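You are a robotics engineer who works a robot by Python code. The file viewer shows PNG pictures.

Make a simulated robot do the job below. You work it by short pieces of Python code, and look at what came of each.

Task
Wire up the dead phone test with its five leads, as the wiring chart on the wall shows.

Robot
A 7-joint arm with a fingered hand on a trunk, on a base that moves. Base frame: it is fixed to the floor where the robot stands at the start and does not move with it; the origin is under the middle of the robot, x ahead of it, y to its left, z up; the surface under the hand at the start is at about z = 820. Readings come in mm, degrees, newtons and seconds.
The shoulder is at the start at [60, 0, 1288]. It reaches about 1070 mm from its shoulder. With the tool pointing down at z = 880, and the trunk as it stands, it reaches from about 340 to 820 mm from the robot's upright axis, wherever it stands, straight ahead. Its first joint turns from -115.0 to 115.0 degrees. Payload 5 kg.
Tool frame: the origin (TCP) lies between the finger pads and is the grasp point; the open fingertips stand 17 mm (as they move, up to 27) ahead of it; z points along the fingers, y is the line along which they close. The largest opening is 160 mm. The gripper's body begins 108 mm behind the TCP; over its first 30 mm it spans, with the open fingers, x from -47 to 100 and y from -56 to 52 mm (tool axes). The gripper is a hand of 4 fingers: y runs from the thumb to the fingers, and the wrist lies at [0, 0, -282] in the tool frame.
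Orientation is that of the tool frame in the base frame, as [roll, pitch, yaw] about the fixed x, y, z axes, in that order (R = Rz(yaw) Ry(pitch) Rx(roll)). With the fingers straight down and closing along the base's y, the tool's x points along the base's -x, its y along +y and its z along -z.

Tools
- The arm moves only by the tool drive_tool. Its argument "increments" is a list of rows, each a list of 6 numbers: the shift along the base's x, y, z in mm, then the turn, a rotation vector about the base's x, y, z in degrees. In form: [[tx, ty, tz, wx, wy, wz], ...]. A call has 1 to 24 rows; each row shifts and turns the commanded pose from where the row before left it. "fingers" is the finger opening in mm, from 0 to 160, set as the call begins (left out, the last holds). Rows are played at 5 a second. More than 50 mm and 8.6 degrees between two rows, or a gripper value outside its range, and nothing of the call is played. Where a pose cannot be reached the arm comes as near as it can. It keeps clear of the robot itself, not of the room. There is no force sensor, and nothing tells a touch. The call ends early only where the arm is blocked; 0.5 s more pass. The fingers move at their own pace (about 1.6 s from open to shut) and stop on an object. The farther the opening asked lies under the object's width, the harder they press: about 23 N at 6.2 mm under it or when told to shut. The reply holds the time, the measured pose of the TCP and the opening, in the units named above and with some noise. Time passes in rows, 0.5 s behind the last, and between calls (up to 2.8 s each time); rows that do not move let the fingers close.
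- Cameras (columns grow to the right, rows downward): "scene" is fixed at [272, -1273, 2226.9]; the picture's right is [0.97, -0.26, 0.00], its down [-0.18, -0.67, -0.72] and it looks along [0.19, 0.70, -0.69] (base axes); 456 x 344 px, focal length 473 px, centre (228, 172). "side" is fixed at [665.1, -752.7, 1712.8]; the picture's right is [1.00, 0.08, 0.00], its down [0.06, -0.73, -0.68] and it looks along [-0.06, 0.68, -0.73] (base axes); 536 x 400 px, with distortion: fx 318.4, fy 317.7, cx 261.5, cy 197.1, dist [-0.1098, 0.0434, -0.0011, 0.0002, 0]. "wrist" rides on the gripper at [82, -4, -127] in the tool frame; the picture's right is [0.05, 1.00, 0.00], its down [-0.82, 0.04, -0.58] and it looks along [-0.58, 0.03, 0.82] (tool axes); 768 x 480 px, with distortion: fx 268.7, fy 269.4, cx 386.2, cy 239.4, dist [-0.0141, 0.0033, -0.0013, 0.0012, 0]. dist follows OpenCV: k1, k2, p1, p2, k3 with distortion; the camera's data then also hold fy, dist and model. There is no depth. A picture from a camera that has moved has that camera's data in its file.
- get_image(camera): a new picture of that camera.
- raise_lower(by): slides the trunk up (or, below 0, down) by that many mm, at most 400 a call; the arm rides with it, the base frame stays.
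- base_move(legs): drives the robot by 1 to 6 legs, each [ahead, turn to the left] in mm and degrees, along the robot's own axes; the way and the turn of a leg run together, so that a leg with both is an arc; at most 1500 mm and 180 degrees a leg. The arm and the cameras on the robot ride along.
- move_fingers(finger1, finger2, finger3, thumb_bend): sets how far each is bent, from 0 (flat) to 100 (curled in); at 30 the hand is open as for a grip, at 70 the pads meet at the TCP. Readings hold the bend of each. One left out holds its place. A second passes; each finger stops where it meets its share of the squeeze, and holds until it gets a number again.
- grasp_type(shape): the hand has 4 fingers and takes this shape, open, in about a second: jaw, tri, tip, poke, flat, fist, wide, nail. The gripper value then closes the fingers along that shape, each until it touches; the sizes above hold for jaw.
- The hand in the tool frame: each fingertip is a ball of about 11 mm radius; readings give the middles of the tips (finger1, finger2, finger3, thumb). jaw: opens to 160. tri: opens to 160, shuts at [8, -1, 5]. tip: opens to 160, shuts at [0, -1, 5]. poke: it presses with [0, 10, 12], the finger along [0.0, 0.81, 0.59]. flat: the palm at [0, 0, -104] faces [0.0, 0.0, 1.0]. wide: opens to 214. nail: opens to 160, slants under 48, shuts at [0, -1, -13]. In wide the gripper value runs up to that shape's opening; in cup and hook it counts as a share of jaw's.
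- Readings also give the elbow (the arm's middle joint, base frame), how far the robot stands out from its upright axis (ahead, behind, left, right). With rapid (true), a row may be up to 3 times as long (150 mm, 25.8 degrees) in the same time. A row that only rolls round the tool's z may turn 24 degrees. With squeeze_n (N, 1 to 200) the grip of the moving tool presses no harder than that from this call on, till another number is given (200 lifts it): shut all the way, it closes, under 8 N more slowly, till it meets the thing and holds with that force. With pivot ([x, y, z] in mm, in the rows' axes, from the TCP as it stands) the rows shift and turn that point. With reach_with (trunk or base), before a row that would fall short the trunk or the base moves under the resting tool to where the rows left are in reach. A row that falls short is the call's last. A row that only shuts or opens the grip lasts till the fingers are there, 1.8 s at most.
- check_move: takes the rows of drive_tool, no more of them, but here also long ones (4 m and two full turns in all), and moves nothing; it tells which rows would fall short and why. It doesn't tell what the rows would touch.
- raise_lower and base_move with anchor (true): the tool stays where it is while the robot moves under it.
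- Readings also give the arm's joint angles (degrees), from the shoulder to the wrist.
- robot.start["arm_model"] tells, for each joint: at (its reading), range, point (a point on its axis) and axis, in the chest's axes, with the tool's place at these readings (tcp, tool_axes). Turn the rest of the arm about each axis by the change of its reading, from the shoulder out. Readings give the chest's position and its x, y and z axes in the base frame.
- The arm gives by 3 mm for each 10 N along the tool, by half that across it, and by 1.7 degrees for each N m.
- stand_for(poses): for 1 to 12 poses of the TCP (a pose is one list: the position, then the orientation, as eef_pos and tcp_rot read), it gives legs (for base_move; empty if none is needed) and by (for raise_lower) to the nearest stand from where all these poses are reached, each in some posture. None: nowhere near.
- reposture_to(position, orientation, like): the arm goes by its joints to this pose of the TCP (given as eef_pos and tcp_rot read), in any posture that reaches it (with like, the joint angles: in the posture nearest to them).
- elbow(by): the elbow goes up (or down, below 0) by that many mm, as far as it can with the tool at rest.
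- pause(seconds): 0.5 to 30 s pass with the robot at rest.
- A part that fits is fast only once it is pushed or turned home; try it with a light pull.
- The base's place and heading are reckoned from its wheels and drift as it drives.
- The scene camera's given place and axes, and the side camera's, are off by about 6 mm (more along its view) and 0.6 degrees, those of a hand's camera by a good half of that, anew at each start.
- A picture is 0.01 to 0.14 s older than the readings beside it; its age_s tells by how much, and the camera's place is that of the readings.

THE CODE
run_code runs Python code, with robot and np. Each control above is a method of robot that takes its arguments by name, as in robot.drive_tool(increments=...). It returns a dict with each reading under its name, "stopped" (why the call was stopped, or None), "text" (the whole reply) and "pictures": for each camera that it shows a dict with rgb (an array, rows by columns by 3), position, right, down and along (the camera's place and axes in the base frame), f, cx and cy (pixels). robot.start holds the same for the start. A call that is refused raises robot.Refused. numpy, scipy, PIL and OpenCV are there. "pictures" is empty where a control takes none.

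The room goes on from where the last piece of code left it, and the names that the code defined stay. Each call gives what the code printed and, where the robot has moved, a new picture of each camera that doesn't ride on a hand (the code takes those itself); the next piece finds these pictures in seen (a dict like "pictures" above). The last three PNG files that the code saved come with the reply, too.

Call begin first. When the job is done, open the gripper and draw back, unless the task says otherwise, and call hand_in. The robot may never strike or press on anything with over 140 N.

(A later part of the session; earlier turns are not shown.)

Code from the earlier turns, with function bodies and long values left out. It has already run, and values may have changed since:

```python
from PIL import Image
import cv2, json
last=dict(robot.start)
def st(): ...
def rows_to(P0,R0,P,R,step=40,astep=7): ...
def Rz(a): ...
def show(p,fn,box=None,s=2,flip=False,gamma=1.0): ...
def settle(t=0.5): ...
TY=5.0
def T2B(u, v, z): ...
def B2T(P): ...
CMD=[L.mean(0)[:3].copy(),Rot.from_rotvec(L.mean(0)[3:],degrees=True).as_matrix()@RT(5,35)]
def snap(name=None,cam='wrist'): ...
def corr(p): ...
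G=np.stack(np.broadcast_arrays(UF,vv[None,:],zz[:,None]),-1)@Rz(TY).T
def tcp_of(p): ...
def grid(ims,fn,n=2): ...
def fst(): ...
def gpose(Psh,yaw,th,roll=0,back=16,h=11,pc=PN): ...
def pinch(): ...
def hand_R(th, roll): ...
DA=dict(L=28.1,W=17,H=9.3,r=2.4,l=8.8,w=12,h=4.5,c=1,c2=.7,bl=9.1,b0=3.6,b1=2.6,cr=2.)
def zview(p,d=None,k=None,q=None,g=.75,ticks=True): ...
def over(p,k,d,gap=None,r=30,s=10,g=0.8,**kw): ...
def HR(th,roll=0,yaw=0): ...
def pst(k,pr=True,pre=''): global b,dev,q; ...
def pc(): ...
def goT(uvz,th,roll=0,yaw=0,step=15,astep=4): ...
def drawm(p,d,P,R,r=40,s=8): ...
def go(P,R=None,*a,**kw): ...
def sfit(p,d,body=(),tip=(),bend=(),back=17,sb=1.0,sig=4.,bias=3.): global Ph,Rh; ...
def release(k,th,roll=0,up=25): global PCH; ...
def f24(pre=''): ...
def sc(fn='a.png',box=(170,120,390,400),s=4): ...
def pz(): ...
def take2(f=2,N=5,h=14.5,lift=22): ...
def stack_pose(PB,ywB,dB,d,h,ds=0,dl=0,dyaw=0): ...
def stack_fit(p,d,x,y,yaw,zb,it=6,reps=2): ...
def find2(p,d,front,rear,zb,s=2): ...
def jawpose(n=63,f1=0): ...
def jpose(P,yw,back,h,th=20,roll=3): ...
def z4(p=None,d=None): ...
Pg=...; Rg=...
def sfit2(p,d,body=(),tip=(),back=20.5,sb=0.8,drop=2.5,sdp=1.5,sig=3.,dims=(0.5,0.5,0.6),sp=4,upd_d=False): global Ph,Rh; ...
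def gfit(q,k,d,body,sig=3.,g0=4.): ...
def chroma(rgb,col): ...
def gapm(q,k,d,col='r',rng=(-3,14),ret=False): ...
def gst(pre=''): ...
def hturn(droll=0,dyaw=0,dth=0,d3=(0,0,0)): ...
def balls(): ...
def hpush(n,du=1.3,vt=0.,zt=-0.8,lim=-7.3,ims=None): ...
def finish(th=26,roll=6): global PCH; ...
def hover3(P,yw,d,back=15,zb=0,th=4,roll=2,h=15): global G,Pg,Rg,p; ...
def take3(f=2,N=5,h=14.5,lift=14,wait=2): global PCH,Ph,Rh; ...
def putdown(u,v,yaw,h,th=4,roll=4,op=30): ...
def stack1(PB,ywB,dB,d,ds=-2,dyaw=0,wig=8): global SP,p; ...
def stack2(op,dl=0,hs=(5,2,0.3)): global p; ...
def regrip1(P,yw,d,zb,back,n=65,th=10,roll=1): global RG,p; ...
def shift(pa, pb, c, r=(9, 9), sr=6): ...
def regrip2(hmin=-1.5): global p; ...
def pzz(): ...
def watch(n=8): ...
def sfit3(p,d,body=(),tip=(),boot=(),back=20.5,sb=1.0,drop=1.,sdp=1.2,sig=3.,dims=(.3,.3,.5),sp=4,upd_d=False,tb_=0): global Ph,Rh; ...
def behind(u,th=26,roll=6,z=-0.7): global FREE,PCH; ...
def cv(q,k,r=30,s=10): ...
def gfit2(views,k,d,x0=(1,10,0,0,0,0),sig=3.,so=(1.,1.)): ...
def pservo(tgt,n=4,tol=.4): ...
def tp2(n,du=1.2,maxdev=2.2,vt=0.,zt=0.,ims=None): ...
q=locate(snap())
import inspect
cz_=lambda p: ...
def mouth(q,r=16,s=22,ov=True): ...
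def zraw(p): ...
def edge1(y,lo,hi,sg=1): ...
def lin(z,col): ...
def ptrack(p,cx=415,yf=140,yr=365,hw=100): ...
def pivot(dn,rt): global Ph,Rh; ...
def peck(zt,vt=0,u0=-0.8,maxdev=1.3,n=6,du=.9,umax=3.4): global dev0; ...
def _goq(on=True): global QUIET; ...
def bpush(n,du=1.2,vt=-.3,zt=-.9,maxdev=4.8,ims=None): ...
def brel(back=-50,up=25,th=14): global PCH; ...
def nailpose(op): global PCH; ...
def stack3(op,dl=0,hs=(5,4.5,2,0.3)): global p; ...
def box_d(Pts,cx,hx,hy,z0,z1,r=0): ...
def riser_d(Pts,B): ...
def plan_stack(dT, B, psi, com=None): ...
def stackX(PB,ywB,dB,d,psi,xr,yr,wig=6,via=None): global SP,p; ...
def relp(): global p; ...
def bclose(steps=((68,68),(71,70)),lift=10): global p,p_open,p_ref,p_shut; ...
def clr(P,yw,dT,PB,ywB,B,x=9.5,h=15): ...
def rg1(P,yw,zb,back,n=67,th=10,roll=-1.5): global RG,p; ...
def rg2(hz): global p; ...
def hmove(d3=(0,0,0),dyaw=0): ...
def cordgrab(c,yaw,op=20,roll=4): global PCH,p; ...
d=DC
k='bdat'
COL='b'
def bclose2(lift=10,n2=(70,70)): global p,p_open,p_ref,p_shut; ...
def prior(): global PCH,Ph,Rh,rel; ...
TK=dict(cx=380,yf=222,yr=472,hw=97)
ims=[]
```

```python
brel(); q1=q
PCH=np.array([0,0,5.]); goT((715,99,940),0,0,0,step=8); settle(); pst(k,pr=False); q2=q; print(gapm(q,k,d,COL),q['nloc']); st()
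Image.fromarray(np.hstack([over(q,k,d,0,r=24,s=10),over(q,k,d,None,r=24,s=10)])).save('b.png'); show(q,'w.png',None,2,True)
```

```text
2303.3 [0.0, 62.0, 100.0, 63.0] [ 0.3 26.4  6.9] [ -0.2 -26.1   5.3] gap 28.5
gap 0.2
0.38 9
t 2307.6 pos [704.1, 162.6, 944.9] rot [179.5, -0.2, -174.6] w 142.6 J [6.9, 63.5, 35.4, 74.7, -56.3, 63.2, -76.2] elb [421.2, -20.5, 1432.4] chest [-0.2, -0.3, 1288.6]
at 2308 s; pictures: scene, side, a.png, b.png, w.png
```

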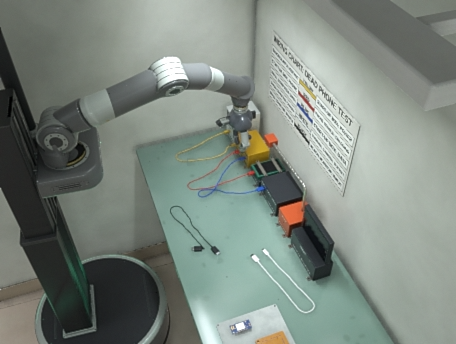

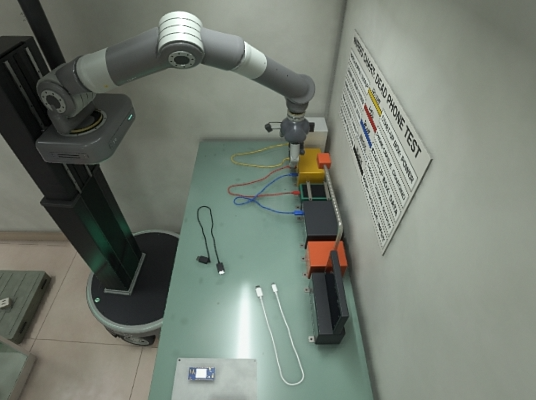

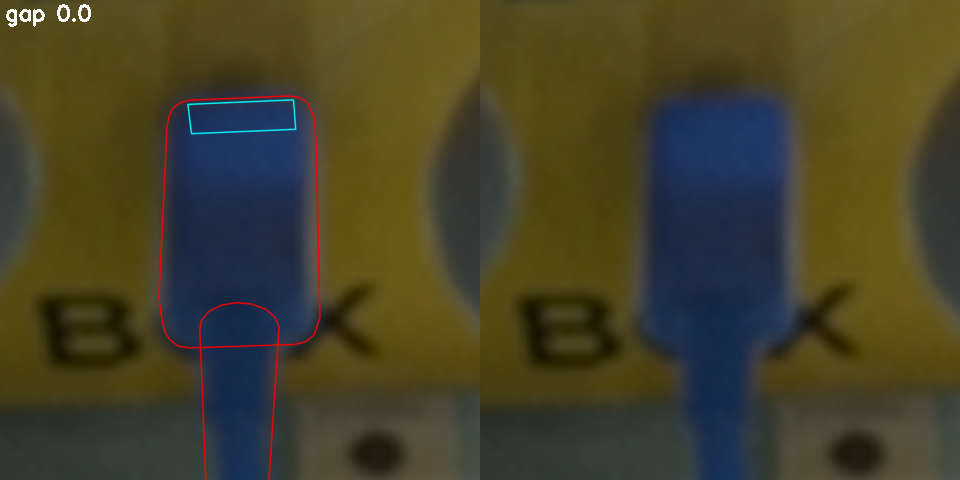

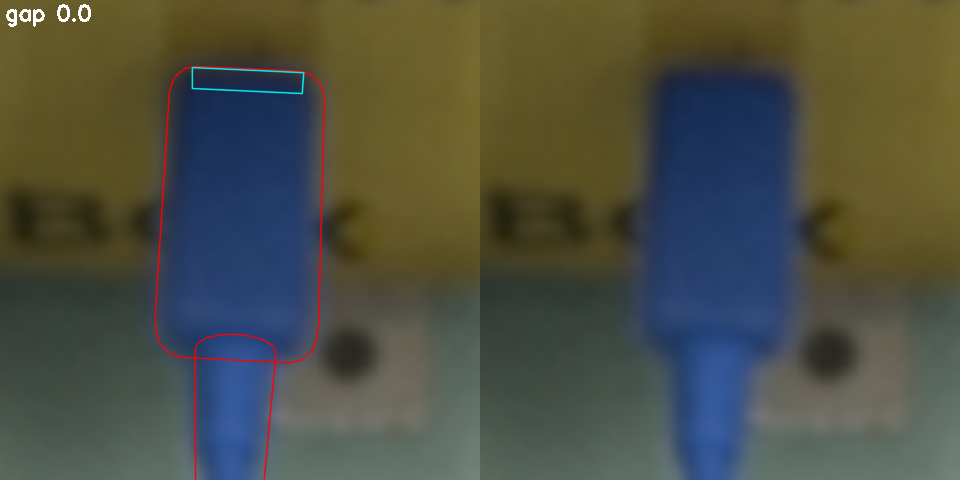

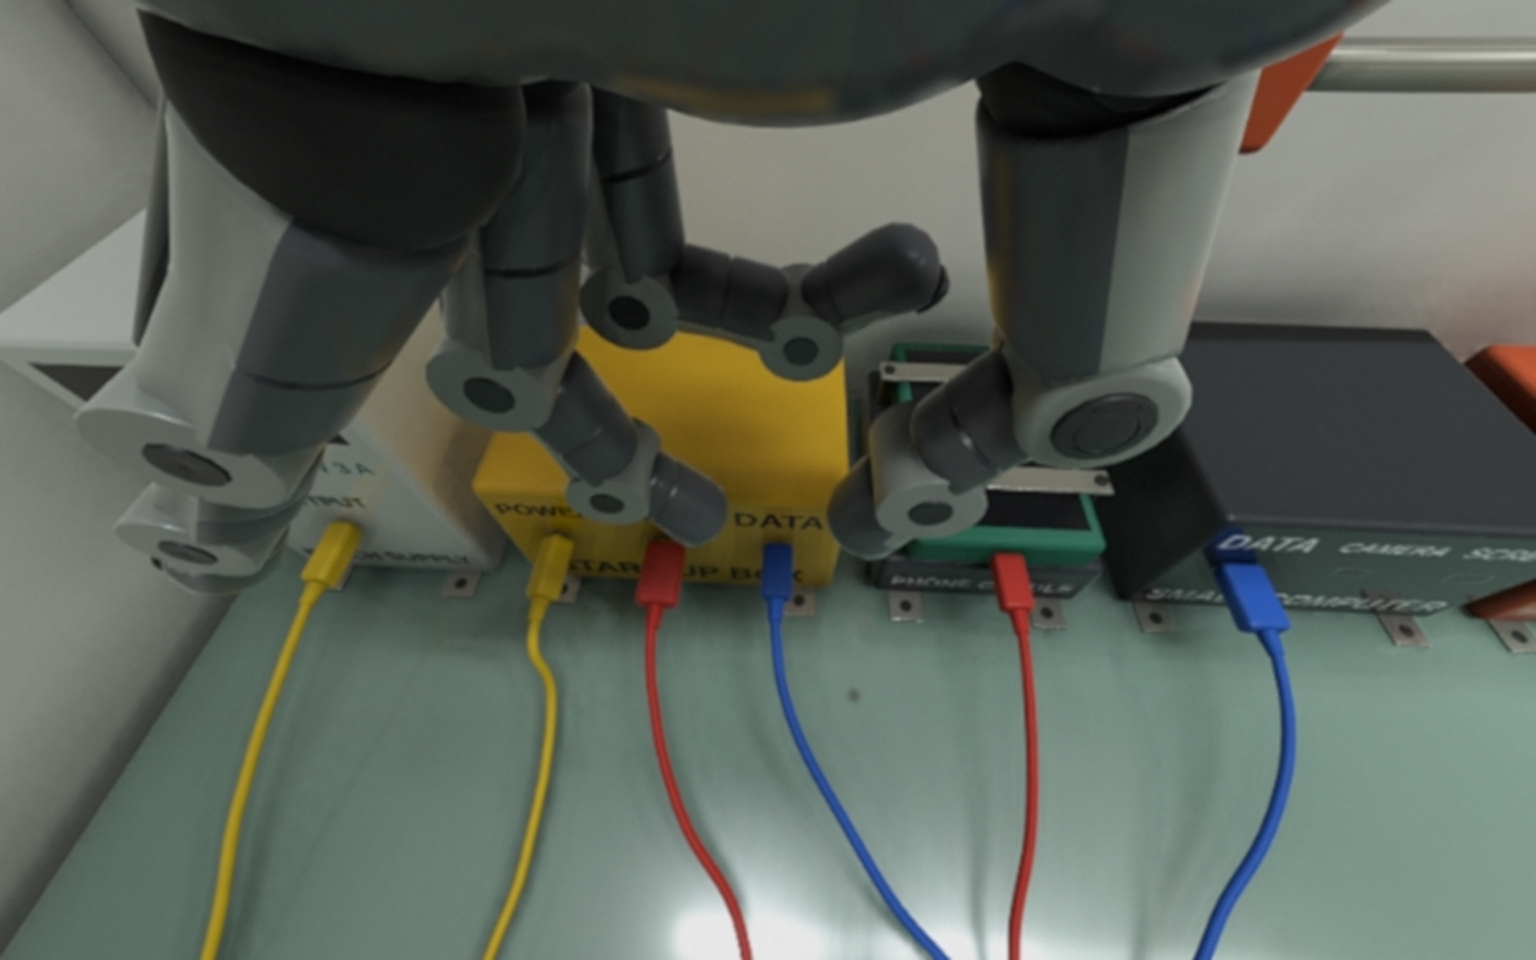

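```python
print([j['range'] for j in robot.start['arm_model']['joints']] if 'joints' in robot.start['arm_model'] else robot.start['arm_model'])
goT((640,60,950),3,0,0,step=15); goT((600,-370,940),3,3,30,step=30,astep=7); nailpose(25); st()
for yw_ in (60,80,95,105):
    R=HR(4,3,yw_); Pn=T2B(640,-362,880)-R@PCH; rows=rows_to(CMD[0],CMD[1],Pn,R,20,7); print(yw_,robot.check_move(increments=[list(r) for r in rows])['text'][:300])
p=corr(snap()); show(p,'w.png',None,2,True)
```

```text
{'at': [83.8, 12.5, 45.39, 106.96, -31.23, 76.1, -146.17], 'range': [[-112.0, 112.0], [-18.0, 155.0], [-147.0, 147.0], [2.0, 147.0], [-164.0, 164.0], [-164.0, 164.0], [-172.0, 172.0]], 'point': [[60.0, 0.0, -99.9], [60.0, 0.0, 0.1], [62.7, -24.9, 113.4], [99.9, -107.1, 371.8], [203.0, -187.1, 352.8], [401.1, -324.9, 237.8], [401.1, -325.0, 167.8]], 'axis': [[0.0, 0.0, -1.0], [0.9942, 0.108, 0.0], [0.0234, -0.2152, 0.9763], [0.6231, 0.7668, 0.1541], [0.741, -0.5157, -0.4301], [0.7196, 0.4814, -0.5004], [-0.0001, -0.0005, -1.0]], 'slides': [False, False, False, False, False, False, False], 'tcp': [401.1, -325.1, -43.9], 'tool_axes': [[-1.0, 0.0006, 0.0001], [0.0006, 1.0, -0.0005], [-0.0001, -0.0005, -1.0]]}
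  z [630.7, -315.8, 945.5] w 24.8 [0.0, 69.0, 1.0, 54.0] [[30.1, 125.1, -14.9], [-0.1, 22.6, -12.6], [-29.4, 124.2, -15.0], [0.6, -24.9, -13.9]]
t 2318.4 pos [630.7, -315.8, 945.5] rot [176.8, 2.9, -145.0] w 24.8 J [54.8, 65.1, 40.9, 75.8, -58.5, 65.5, -150.6] elb [293.4, -280.8, 1424.2] chest [0.1, -1.2, 1288.3]
60 would fall short: row 5 (row 5: joint 7 at its end (1 is at the shoulder); short by 16.0 mm and 5.0 degrees; another posture of the arm reaches the last pose; with reach_with the robot looks for a place from which the rows are in reach)
fingertips at the last pose, as now bent (base frame): [[544.0,
80 would fall short: row 5, 6, 7, 8 (row 5: joint 7 at its end (1 is at the shoulder); short by 11.0 mm and 6.0 degrees; another posture of the arm reaches the last pose; with reach_with the robot looks for a place from which the rows are in reach)
fingertips at the last pose, as now bent (base frame):
95 would fall short: row 5, 6, 7, 8, 9, 10 (row 5: joint 7 at its end (1 is at the shoulder); short by 8.0 mm and 6.0 degrees; another posture of the arm reaches the last pose; with reach_with the robot looks for a place from which the rows are in reach)
fingertips at the last pose, as now bent (base f
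105 would fall short: row 5, 6, 7, 8, 9, 10, 11 (row 5: joint 7 at its end (1 is at the shoulder); short by 8.0 mm and 6.0 degrees; another posture of the arm reaches the last pose; with reach_with the robot looks for a place from which the rows are in reach)
fingertips at the last pose, as now bent (ba
at 2318 s; pictures: scene, side, w.png
```

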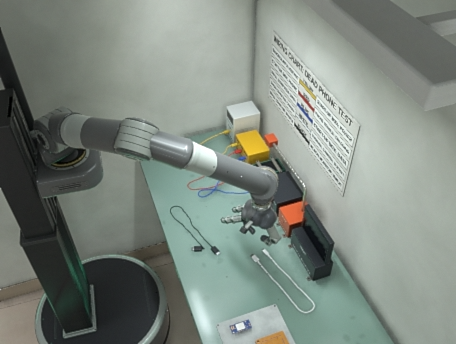

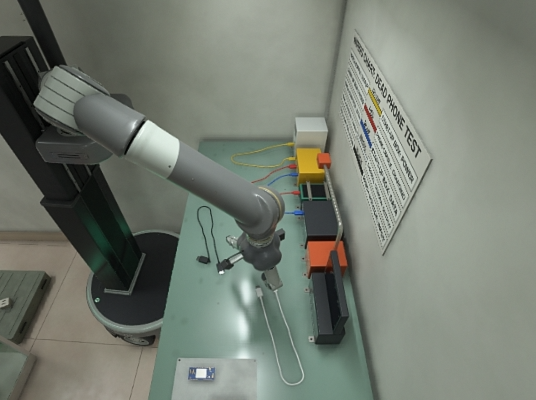

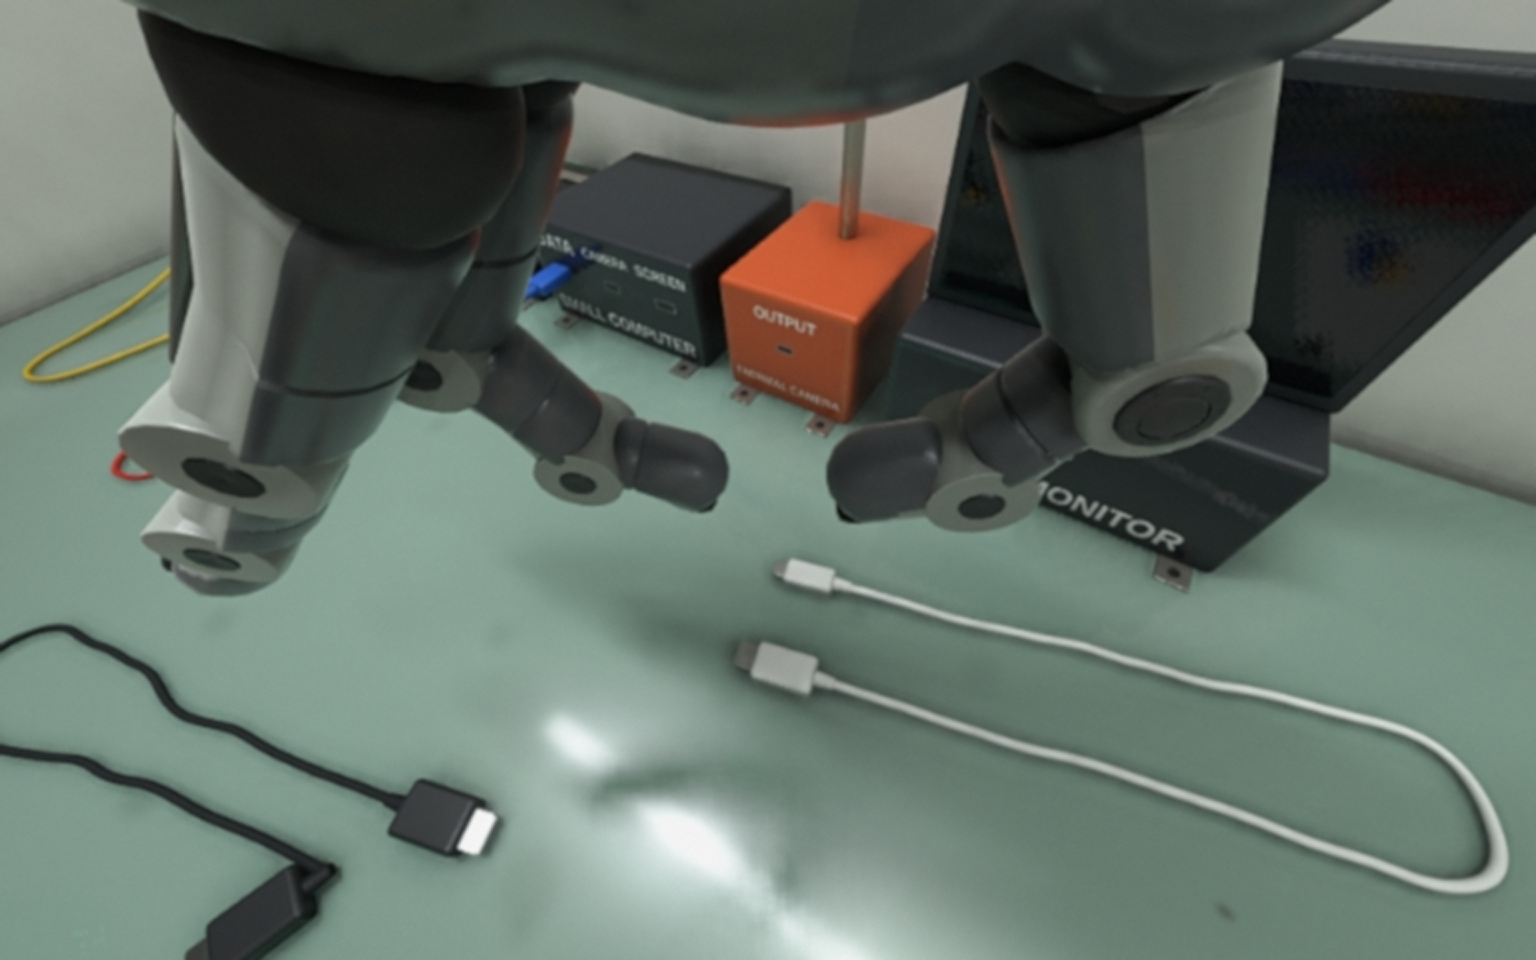

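```python
goT((585,-360,900),3,3,-75,step=20,astep=7); goT((590,-375,880),3,3,-75,step=10); settle()
p=corr(snap()); show(p,'w.png',None,2,True); st()
```

```text
t 2323.6 pos [622.8, -321.4, 866.9] rot [177.0, 2.7, 110.3] w 24.8 J [43.9, 64.0, 20.9, 81.1, -41.7, 42.3, -41.5] elb [332.4, -243.6, 1427.7] chest [-1.1, 0.7, 1290.0]
at 2324 s; pictures: scene, side, w.png
```

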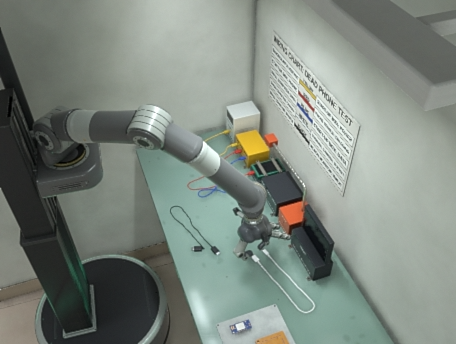

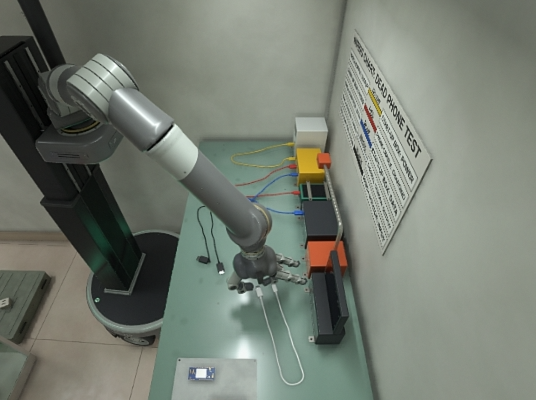

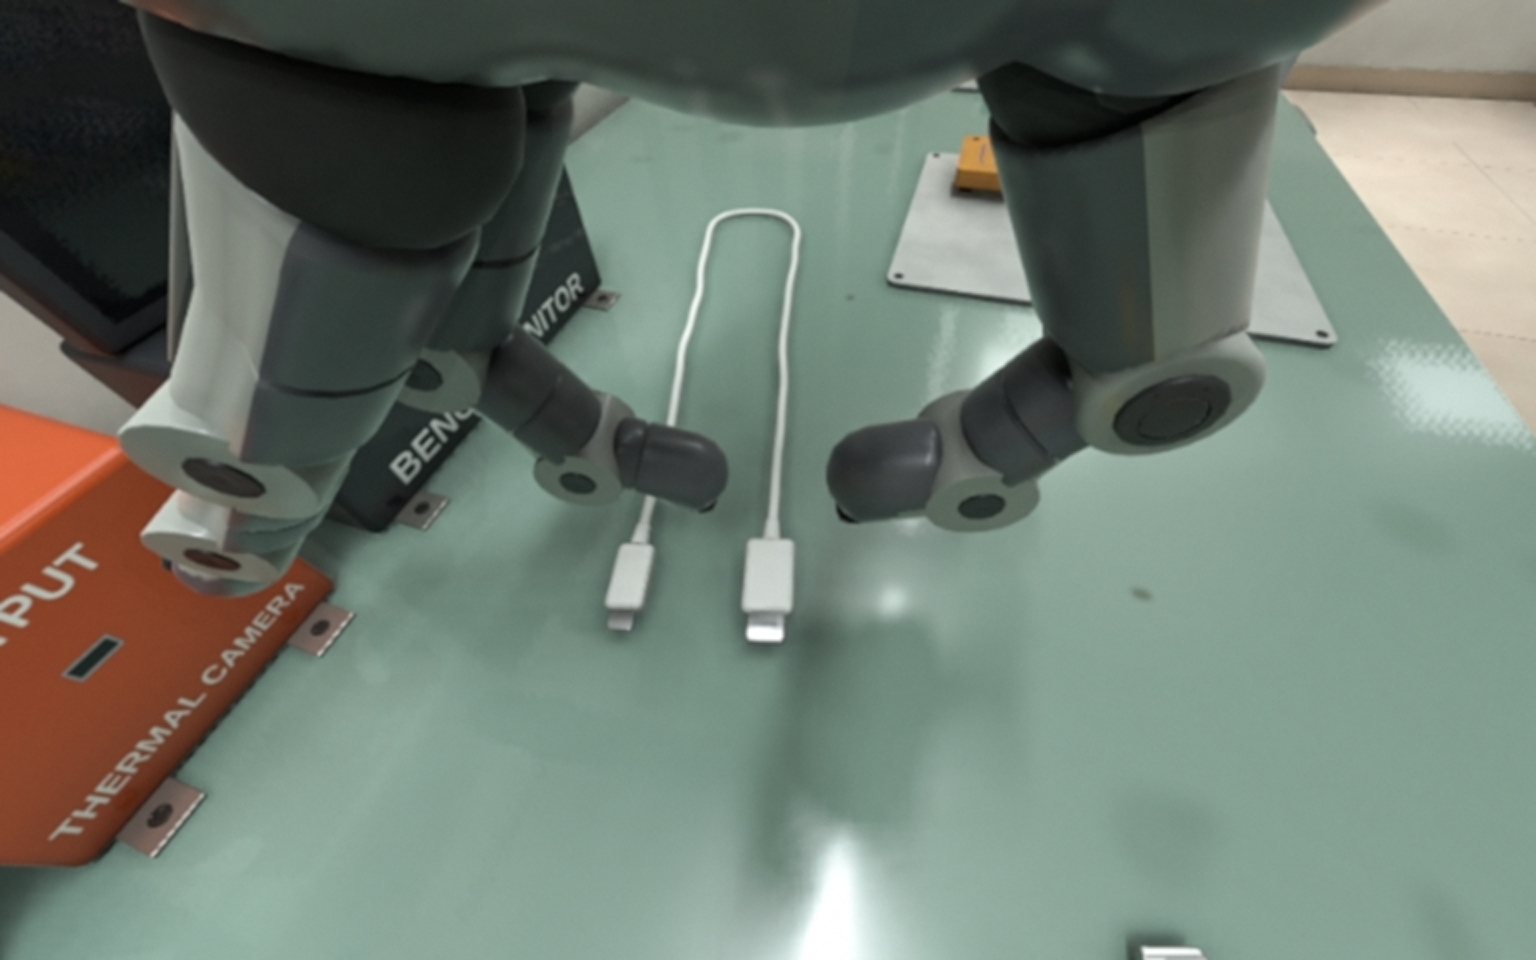

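```python
def hover4(P,yw,d,back=15,zb=0,th=4,roll=2.5,h=15,rev=True):
    global Pg,Rg,G,p
    gp=(lambda P,yw: gpose(P,yw-180,th,roll,-back,h=11,pc=pinch())[:2]) if rev else (lambda P,yw: gpose(P,yw,th,roll,back,h=11,pc=pinch())[:2])
    Pg,Rg=gp(P,yw); off=tcp_of(p)[0]-CMD[0]; off[2]=0
    go(Pg-off+[0,0,zb+h+20],Rg,step=20,astep=6); go(Pg-off+[0,0,zb+h],Rg,step=8); settle()
    p=corr(snap()); P2,yw2,e=stack_fit(p,d,P[0],P[1],yw,zb)
    off=tcp_of(p)[0]-CMD[0]
    print('seen',np.array(B2T(P2)).round(1),round(yw2-TY,1),'e',round(e,1),'shift',(P2-P).round(1),'off',off.round(1)); st()
    Pg,Rg=gp(P2,yw2); Pg=Pg-np.array([off[0],off[1],0]); G=dict(P=P2,yaw=yw2,back=back,zb=zb,th=th,roll=roll,rev=rev)
    Pt,Rt=tcp_of(p); print('tips',[np.array(B2T(Pt+Rt@np.array(f_))).round(0) for f_ in last['fingertips']])
    Image.fromarray(np.hstack([drawm(p,d,P2,Rz(yw2),r=40,s=6),cv2.resize(np.ascontiguousarray(p['rgb'][::-1,::-1]),(768,480))])).save('b.png')
def Hrel(th,roll):
    return hand_R(th,roll)@(Rz(180) if G.get('rev') else np.eye(3))
src=inspect.getsource(take3).replace("Rh=hand_R(G['th'],G['roll'])","Rh=Hrel(G['th'],G['roll'])"); exec(src,globals())
src=inspect.getsource(stackX).replace("hand_R(G['th'],max(G['roll'],2.5))","Hrel(G['th'],max(G['roll'],2.5))"); exec(src,globals())
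d=DA;COL='w';ZC=np.array([378,236])
P,yw=find2(p,d,(767,602),(771,542),0); hover4(P,yw,d,back=14)
```

```text
click [ 620.1 -310.   829.7] 109.4 len 22.7
plug [ 620.52 -310.79  825.2 ] yaw 109.8 e 4.9
seen [ 592.6 -363.9  825.2] 104.7 e 6.2 shift [ 1.6 -0.1  0. ] off [ 2.5 -2.5  0.6]
t 2325.6 pos [628.6, -324.8, 835.2] rot [177.1, 3.8, 109.7] w 24.8 J [41.9, 67.7, 18.9, 78.6, -42.1, 39.6, -38.9] elb [345.4, -237.4, 1402.2] chest [-1.1, 0.7, 1290.0]
tips [array([ 710., -317.,  854.]), array([ 619., -373.,  848.]), array([ 724., -375.,  858.]), array([ 573., -385.,  847.])]
at 2326 s; pictures: scene, side, b.png
```

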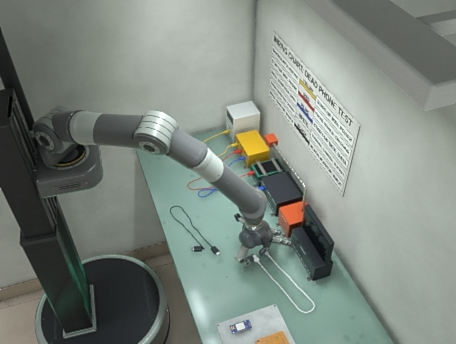

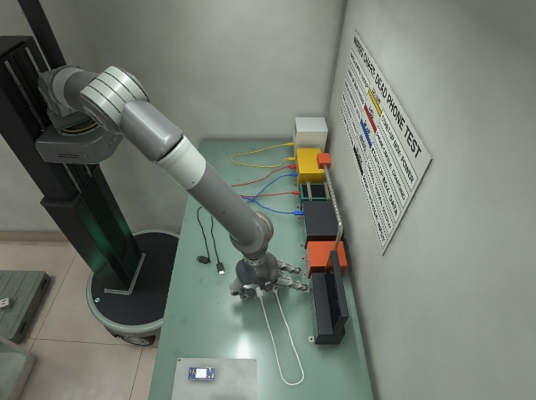

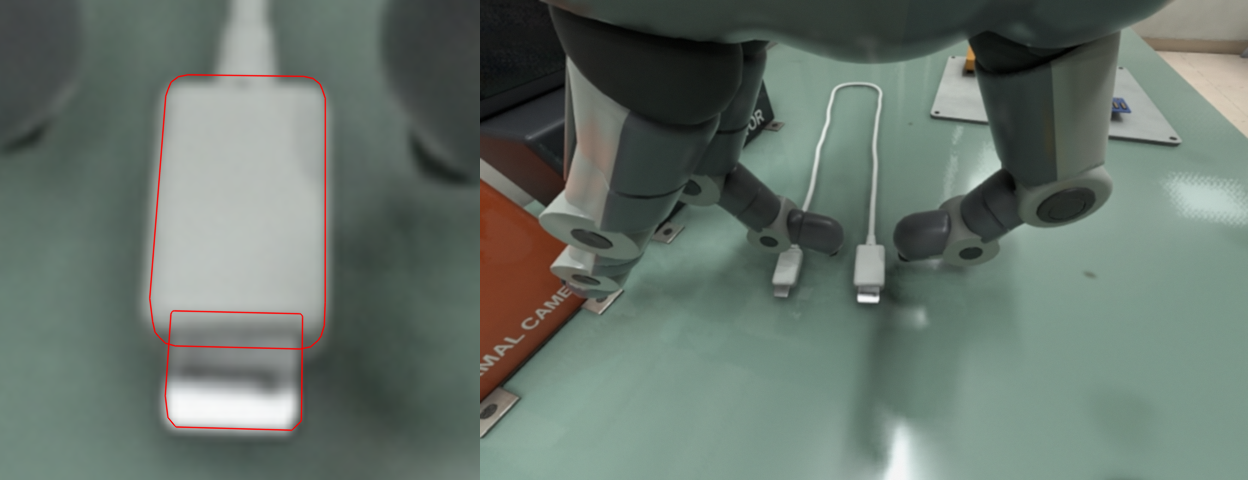

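```python
p=take3(f=2,N=5,h=14.5)
goT((590,-378,860),4,3,-75,step=6); goT((490,-400,860),4,3,-95,step=8); goT((465,-385,860),4,3,-120,step=8); goT((575,-285,856),4,3,-132,step=8); settle(); fst()
p=corr(snap()); show(p,'w.png',None,2,True); sc('b.png',box=(190,200,340,400),s=4)
```

```text
dz 0.8 h 14.2
w 10.7 [12.0, 73.0, 12.0, 58.0]
w 9.4
  z [626.7, -321.9, 837.2] w 9.4 [22.0, 73.0, 22.0, 58.0] [[29.8, 99.4, 2.8], [-0.1, 13.5, -13.0], [-30.0, 100.9, 1.1], [-0.6, -18.9, -13.9]]
  z [602.3, -234.2, 843.4] w 8.0 [23.0, 73.0, 23.0, 58.0] [[29.8, 99.4, 2.8], [-0.1, 13.8, -12.2], [-29.4, 100.3, 1.4], [0.3, -18.5, -13.3]]
at 2347 s; pictures: scene, side, a.png, w.png, b.png
```

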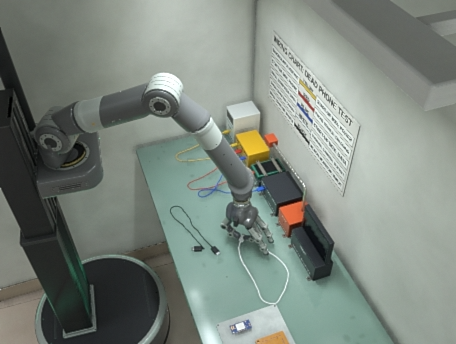

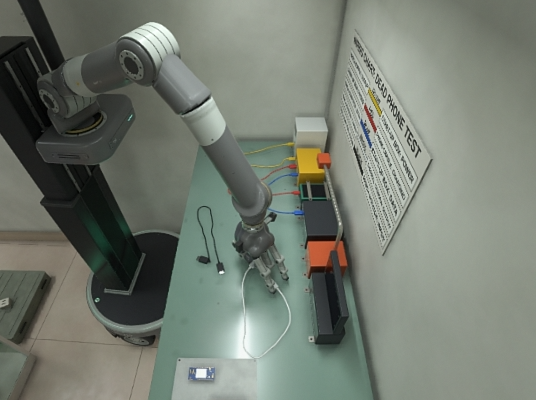

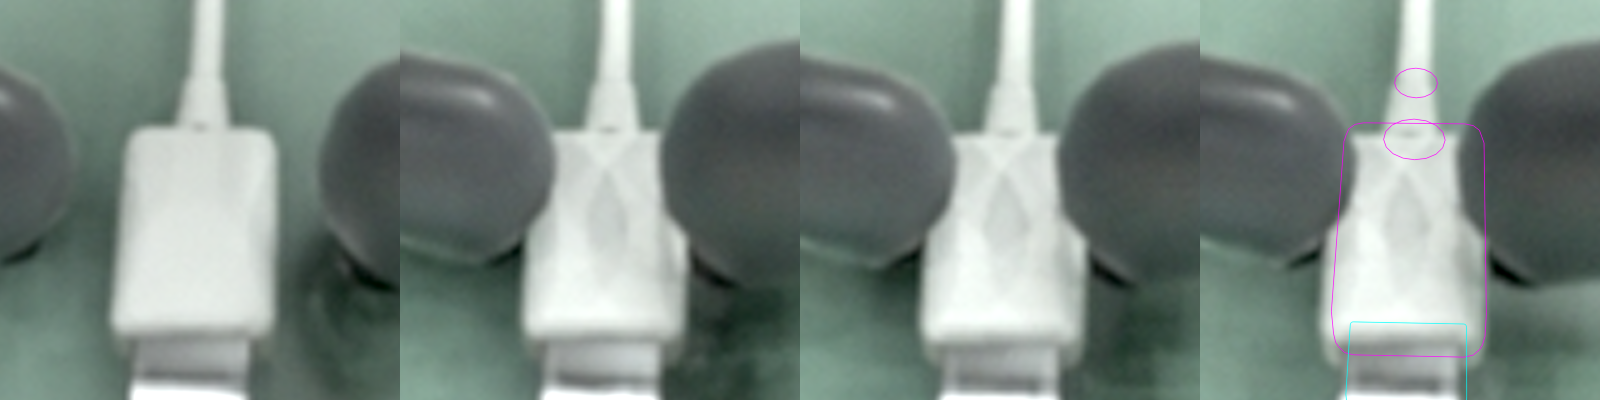

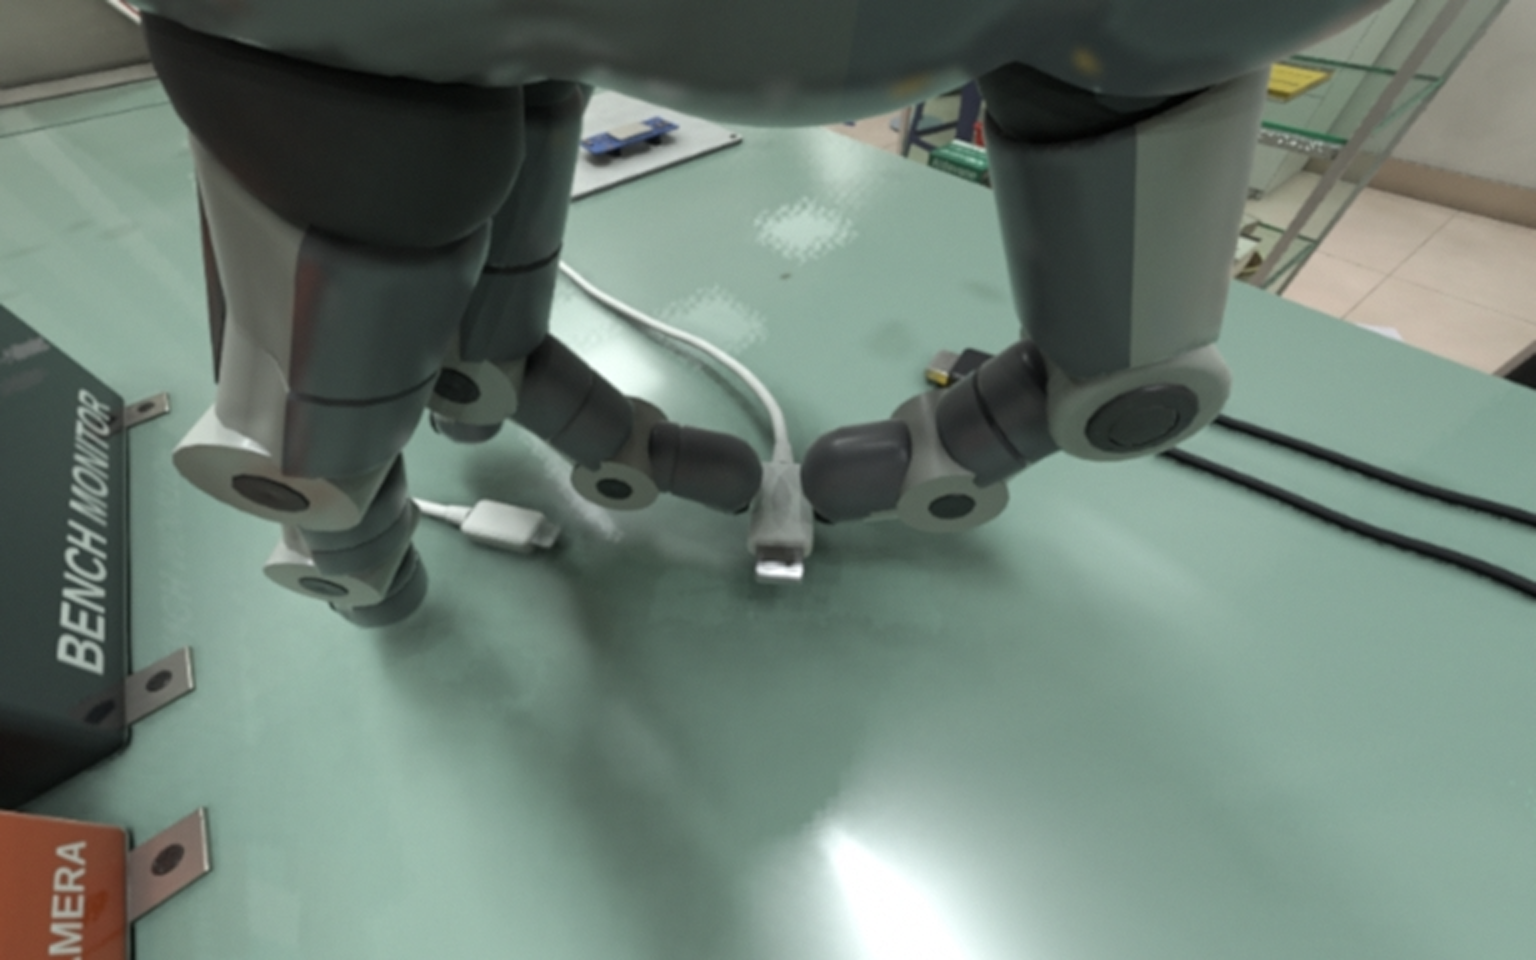

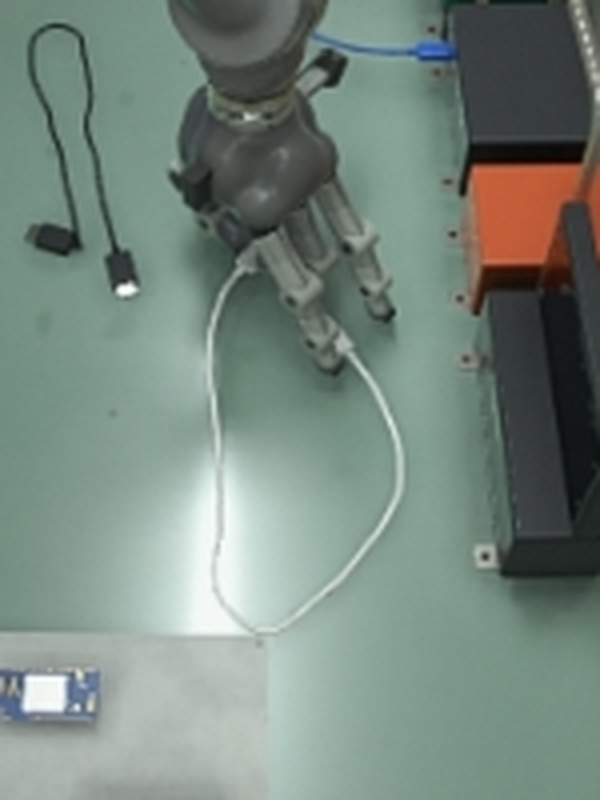

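```python
goT((560,-240,856),4,3,-110,step=8); goT((572,-195,854),4,3,-104,step=8); settle(); fst()
p=corr(snap()); show(p,'w.png',None,2,True); sc('b.png',box=(190,180,340,380),s=4)
```

```text
z [592.9, -143.5, 842.5] w 8.4 [23.0, 73.0, 23.0, 58.0] [[29.8, 99.4, 2.8], [-0.1, 13.8, -12.2], [-29.4, 100.3, 1.4], [0.3, -18.5, -13.3]]
at 2351 s; pictures: scene, side, w.png, b.png
```

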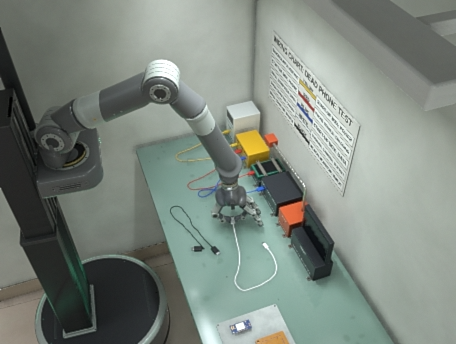

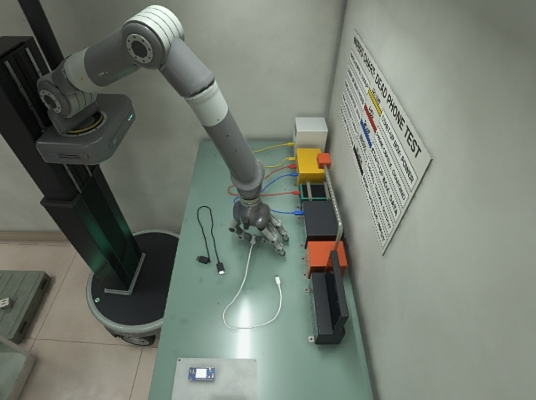

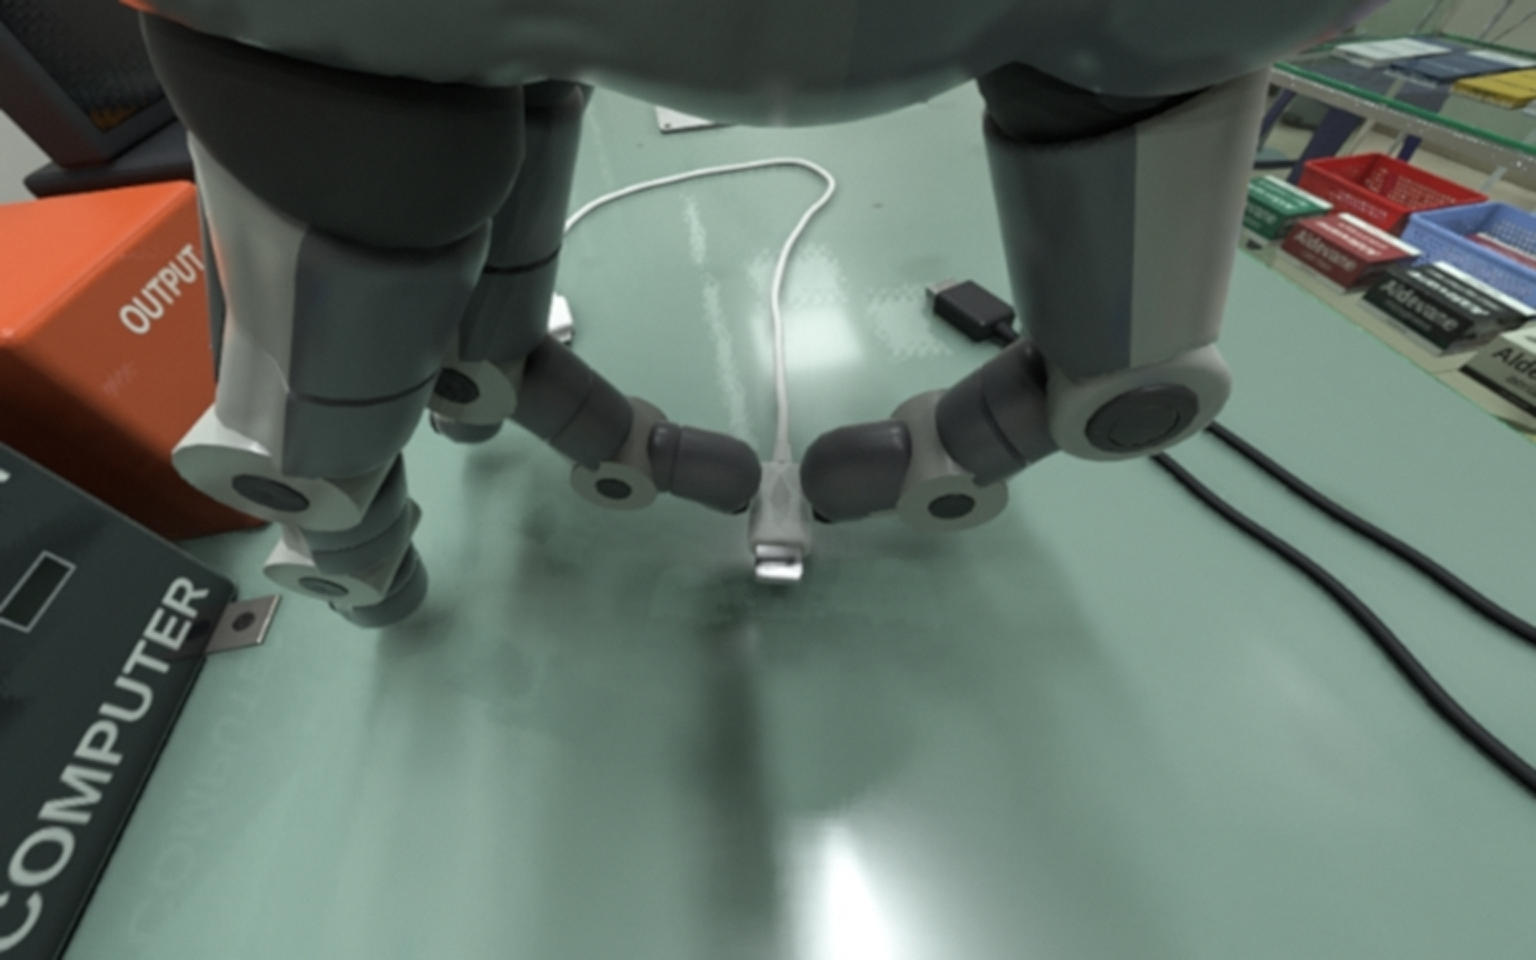

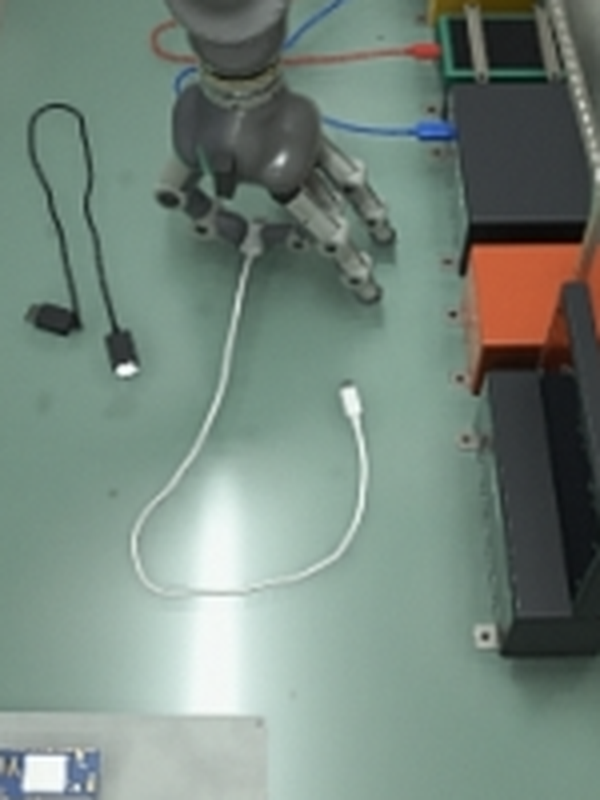

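```python
import inspect
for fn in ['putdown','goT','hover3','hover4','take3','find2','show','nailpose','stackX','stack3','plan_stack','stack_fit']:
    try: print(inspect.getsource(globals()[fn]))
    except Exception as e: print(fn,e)
p=robot.get_image(camera='wrist')['pictures']['wrist']
from PIL import Image
Image.fromarray(p['rgb']).save('w.png')
s=robot.get_image(camera='side')['pictures']['side']
Image.fromarray(s['rgb']).resize((1072,800),Image.LANCZOS).save('s.png')
```

```text
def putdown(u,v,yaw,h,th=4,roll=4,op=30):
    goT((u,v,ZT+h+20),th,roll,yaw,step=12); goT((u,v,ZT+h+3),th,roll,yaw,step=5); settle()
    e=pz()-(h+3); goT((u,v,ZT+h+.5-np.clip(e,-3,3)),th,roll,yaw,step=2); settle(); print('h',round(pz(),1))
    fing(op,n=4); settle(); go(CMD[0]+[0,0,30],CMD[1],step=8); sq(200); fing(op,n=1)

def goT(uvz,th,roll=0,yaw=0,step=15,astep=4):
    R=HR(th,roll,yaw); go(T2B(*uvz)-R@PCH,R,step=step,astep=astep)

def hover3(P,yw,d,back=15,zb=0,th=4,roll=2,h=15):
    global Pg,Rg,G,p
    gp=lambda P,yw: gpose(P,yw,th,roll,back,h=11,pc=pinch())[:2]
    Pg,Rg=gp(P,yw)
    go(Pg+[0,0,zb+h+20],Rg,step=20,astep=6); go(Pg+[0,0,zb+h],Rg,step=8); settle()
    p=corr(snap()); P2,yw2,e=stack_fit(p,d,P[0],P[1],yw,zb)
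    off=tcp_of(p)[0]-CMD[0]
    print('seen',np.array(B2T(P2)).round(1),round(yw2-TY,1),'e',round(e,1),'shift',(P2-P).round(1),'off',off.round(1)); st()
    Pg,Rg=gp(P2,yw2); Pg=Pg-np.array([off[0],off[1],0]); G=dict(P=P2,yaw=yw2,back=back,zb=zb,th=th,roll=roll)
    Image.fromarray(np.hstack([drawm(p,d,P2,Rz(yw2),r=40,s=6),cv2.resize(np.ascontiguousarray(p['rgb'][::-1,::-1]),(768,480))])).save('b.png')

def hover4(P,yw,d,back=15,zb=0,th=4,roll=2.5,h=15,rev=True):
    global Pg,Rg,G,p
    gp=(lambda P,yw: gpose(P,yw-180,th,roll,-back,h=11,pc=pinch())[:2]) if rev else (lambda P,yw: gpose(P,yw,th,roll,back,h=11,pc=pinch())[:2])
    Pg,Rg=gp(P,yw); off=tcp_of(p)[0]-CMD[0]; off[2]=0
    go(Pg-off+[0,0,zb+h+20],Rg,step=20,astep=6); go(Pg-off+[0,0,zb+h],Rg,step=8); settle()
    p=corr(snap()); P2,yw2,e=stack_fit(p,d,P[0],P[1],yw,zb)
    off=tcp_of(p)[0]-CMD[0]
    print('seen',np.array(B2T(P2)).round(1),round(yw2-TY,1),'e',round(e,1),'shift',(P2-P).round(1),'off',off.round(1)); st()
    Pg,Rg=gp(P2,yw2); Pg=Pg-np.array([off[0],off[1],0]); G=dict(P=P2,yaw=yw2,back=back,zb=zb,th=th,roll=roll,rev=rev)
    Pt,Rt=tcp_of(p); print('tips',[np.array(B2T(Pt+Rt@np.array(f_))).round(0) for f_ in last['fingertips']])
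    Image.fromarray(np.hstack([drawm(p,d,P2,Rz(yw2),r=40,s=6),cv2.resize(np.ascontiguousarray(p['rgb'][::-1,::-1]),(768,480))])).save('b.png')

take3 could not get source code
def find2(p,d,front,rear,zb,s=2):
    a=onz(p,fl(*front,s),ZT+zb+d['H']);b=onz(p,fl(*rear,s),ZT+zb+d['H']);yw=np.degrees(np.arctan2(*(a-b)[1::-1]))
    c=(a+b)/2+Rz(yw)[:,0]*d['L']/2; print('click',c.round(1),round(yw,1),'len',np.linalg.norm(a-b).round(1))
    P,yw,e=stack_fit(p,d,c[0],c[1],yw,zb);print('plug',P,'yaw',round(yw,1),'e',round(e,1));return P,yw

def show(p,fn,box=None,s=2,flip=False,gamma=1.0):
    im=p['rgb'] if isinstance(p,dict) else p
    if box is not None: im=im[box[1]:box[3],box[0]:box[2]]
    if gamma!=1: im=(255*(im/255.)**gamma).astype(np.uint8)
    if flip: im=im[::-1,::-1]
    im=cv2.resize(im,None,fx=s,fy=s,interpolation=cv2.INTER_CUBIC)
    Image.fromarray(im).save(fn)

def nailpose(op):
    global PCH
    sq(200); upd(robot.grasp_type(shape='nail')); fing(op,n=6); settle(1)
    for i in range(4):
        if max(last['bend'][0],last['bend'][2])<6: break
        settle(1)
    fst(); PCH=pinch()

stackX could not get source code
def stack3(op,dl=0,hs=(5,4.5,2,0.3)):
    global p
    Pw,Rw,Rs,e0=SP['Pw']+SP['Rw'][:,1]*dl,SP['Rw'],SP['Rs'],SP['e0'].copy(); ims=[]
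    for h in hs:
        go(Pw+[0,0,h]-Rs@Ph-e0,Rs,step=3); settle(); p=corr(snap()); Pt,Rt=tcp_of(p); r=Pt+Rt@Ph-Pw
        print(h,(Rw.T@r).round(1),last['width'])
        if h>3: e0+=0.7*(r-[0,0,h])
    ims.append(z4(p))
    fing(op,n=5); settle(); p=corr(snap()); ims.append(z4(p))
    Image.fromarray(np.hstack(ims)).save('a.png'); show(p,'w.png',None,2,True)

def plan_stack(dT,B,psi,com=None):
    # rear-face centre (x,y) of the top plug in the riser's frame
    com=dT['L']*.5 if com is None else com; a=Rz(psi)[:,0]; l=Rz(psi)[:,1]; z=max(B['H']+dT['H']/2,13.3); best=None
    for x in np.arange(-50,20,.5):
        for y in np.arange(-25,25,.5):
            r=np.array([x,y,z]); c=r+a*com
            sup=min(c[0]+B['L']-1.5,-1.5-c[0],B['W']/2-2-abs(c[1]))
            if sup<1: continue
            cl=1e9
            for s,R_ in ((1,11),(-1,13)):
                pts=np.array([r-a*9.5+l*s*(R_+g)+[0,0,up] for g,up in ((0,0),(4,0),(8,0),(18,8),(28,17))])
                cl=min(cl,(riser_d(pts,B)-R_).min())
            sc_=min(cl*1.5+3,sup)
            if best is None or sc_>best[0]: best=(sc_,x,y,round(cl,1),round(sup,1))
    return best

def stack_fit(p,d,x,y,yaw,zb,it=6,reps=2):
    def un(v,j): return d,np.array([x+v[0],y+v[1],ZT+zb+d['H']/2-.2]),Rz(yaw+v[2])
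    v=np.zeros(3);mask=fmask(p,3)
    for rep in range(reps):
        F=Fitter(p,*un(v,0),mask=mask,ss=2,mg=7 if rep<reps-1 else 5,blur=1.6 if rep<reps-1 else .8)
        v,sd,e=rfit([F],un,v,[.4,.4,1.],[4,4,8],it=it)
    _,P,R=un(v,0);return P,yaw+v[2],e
at 2351 s; pictures: w.png, s.png
```

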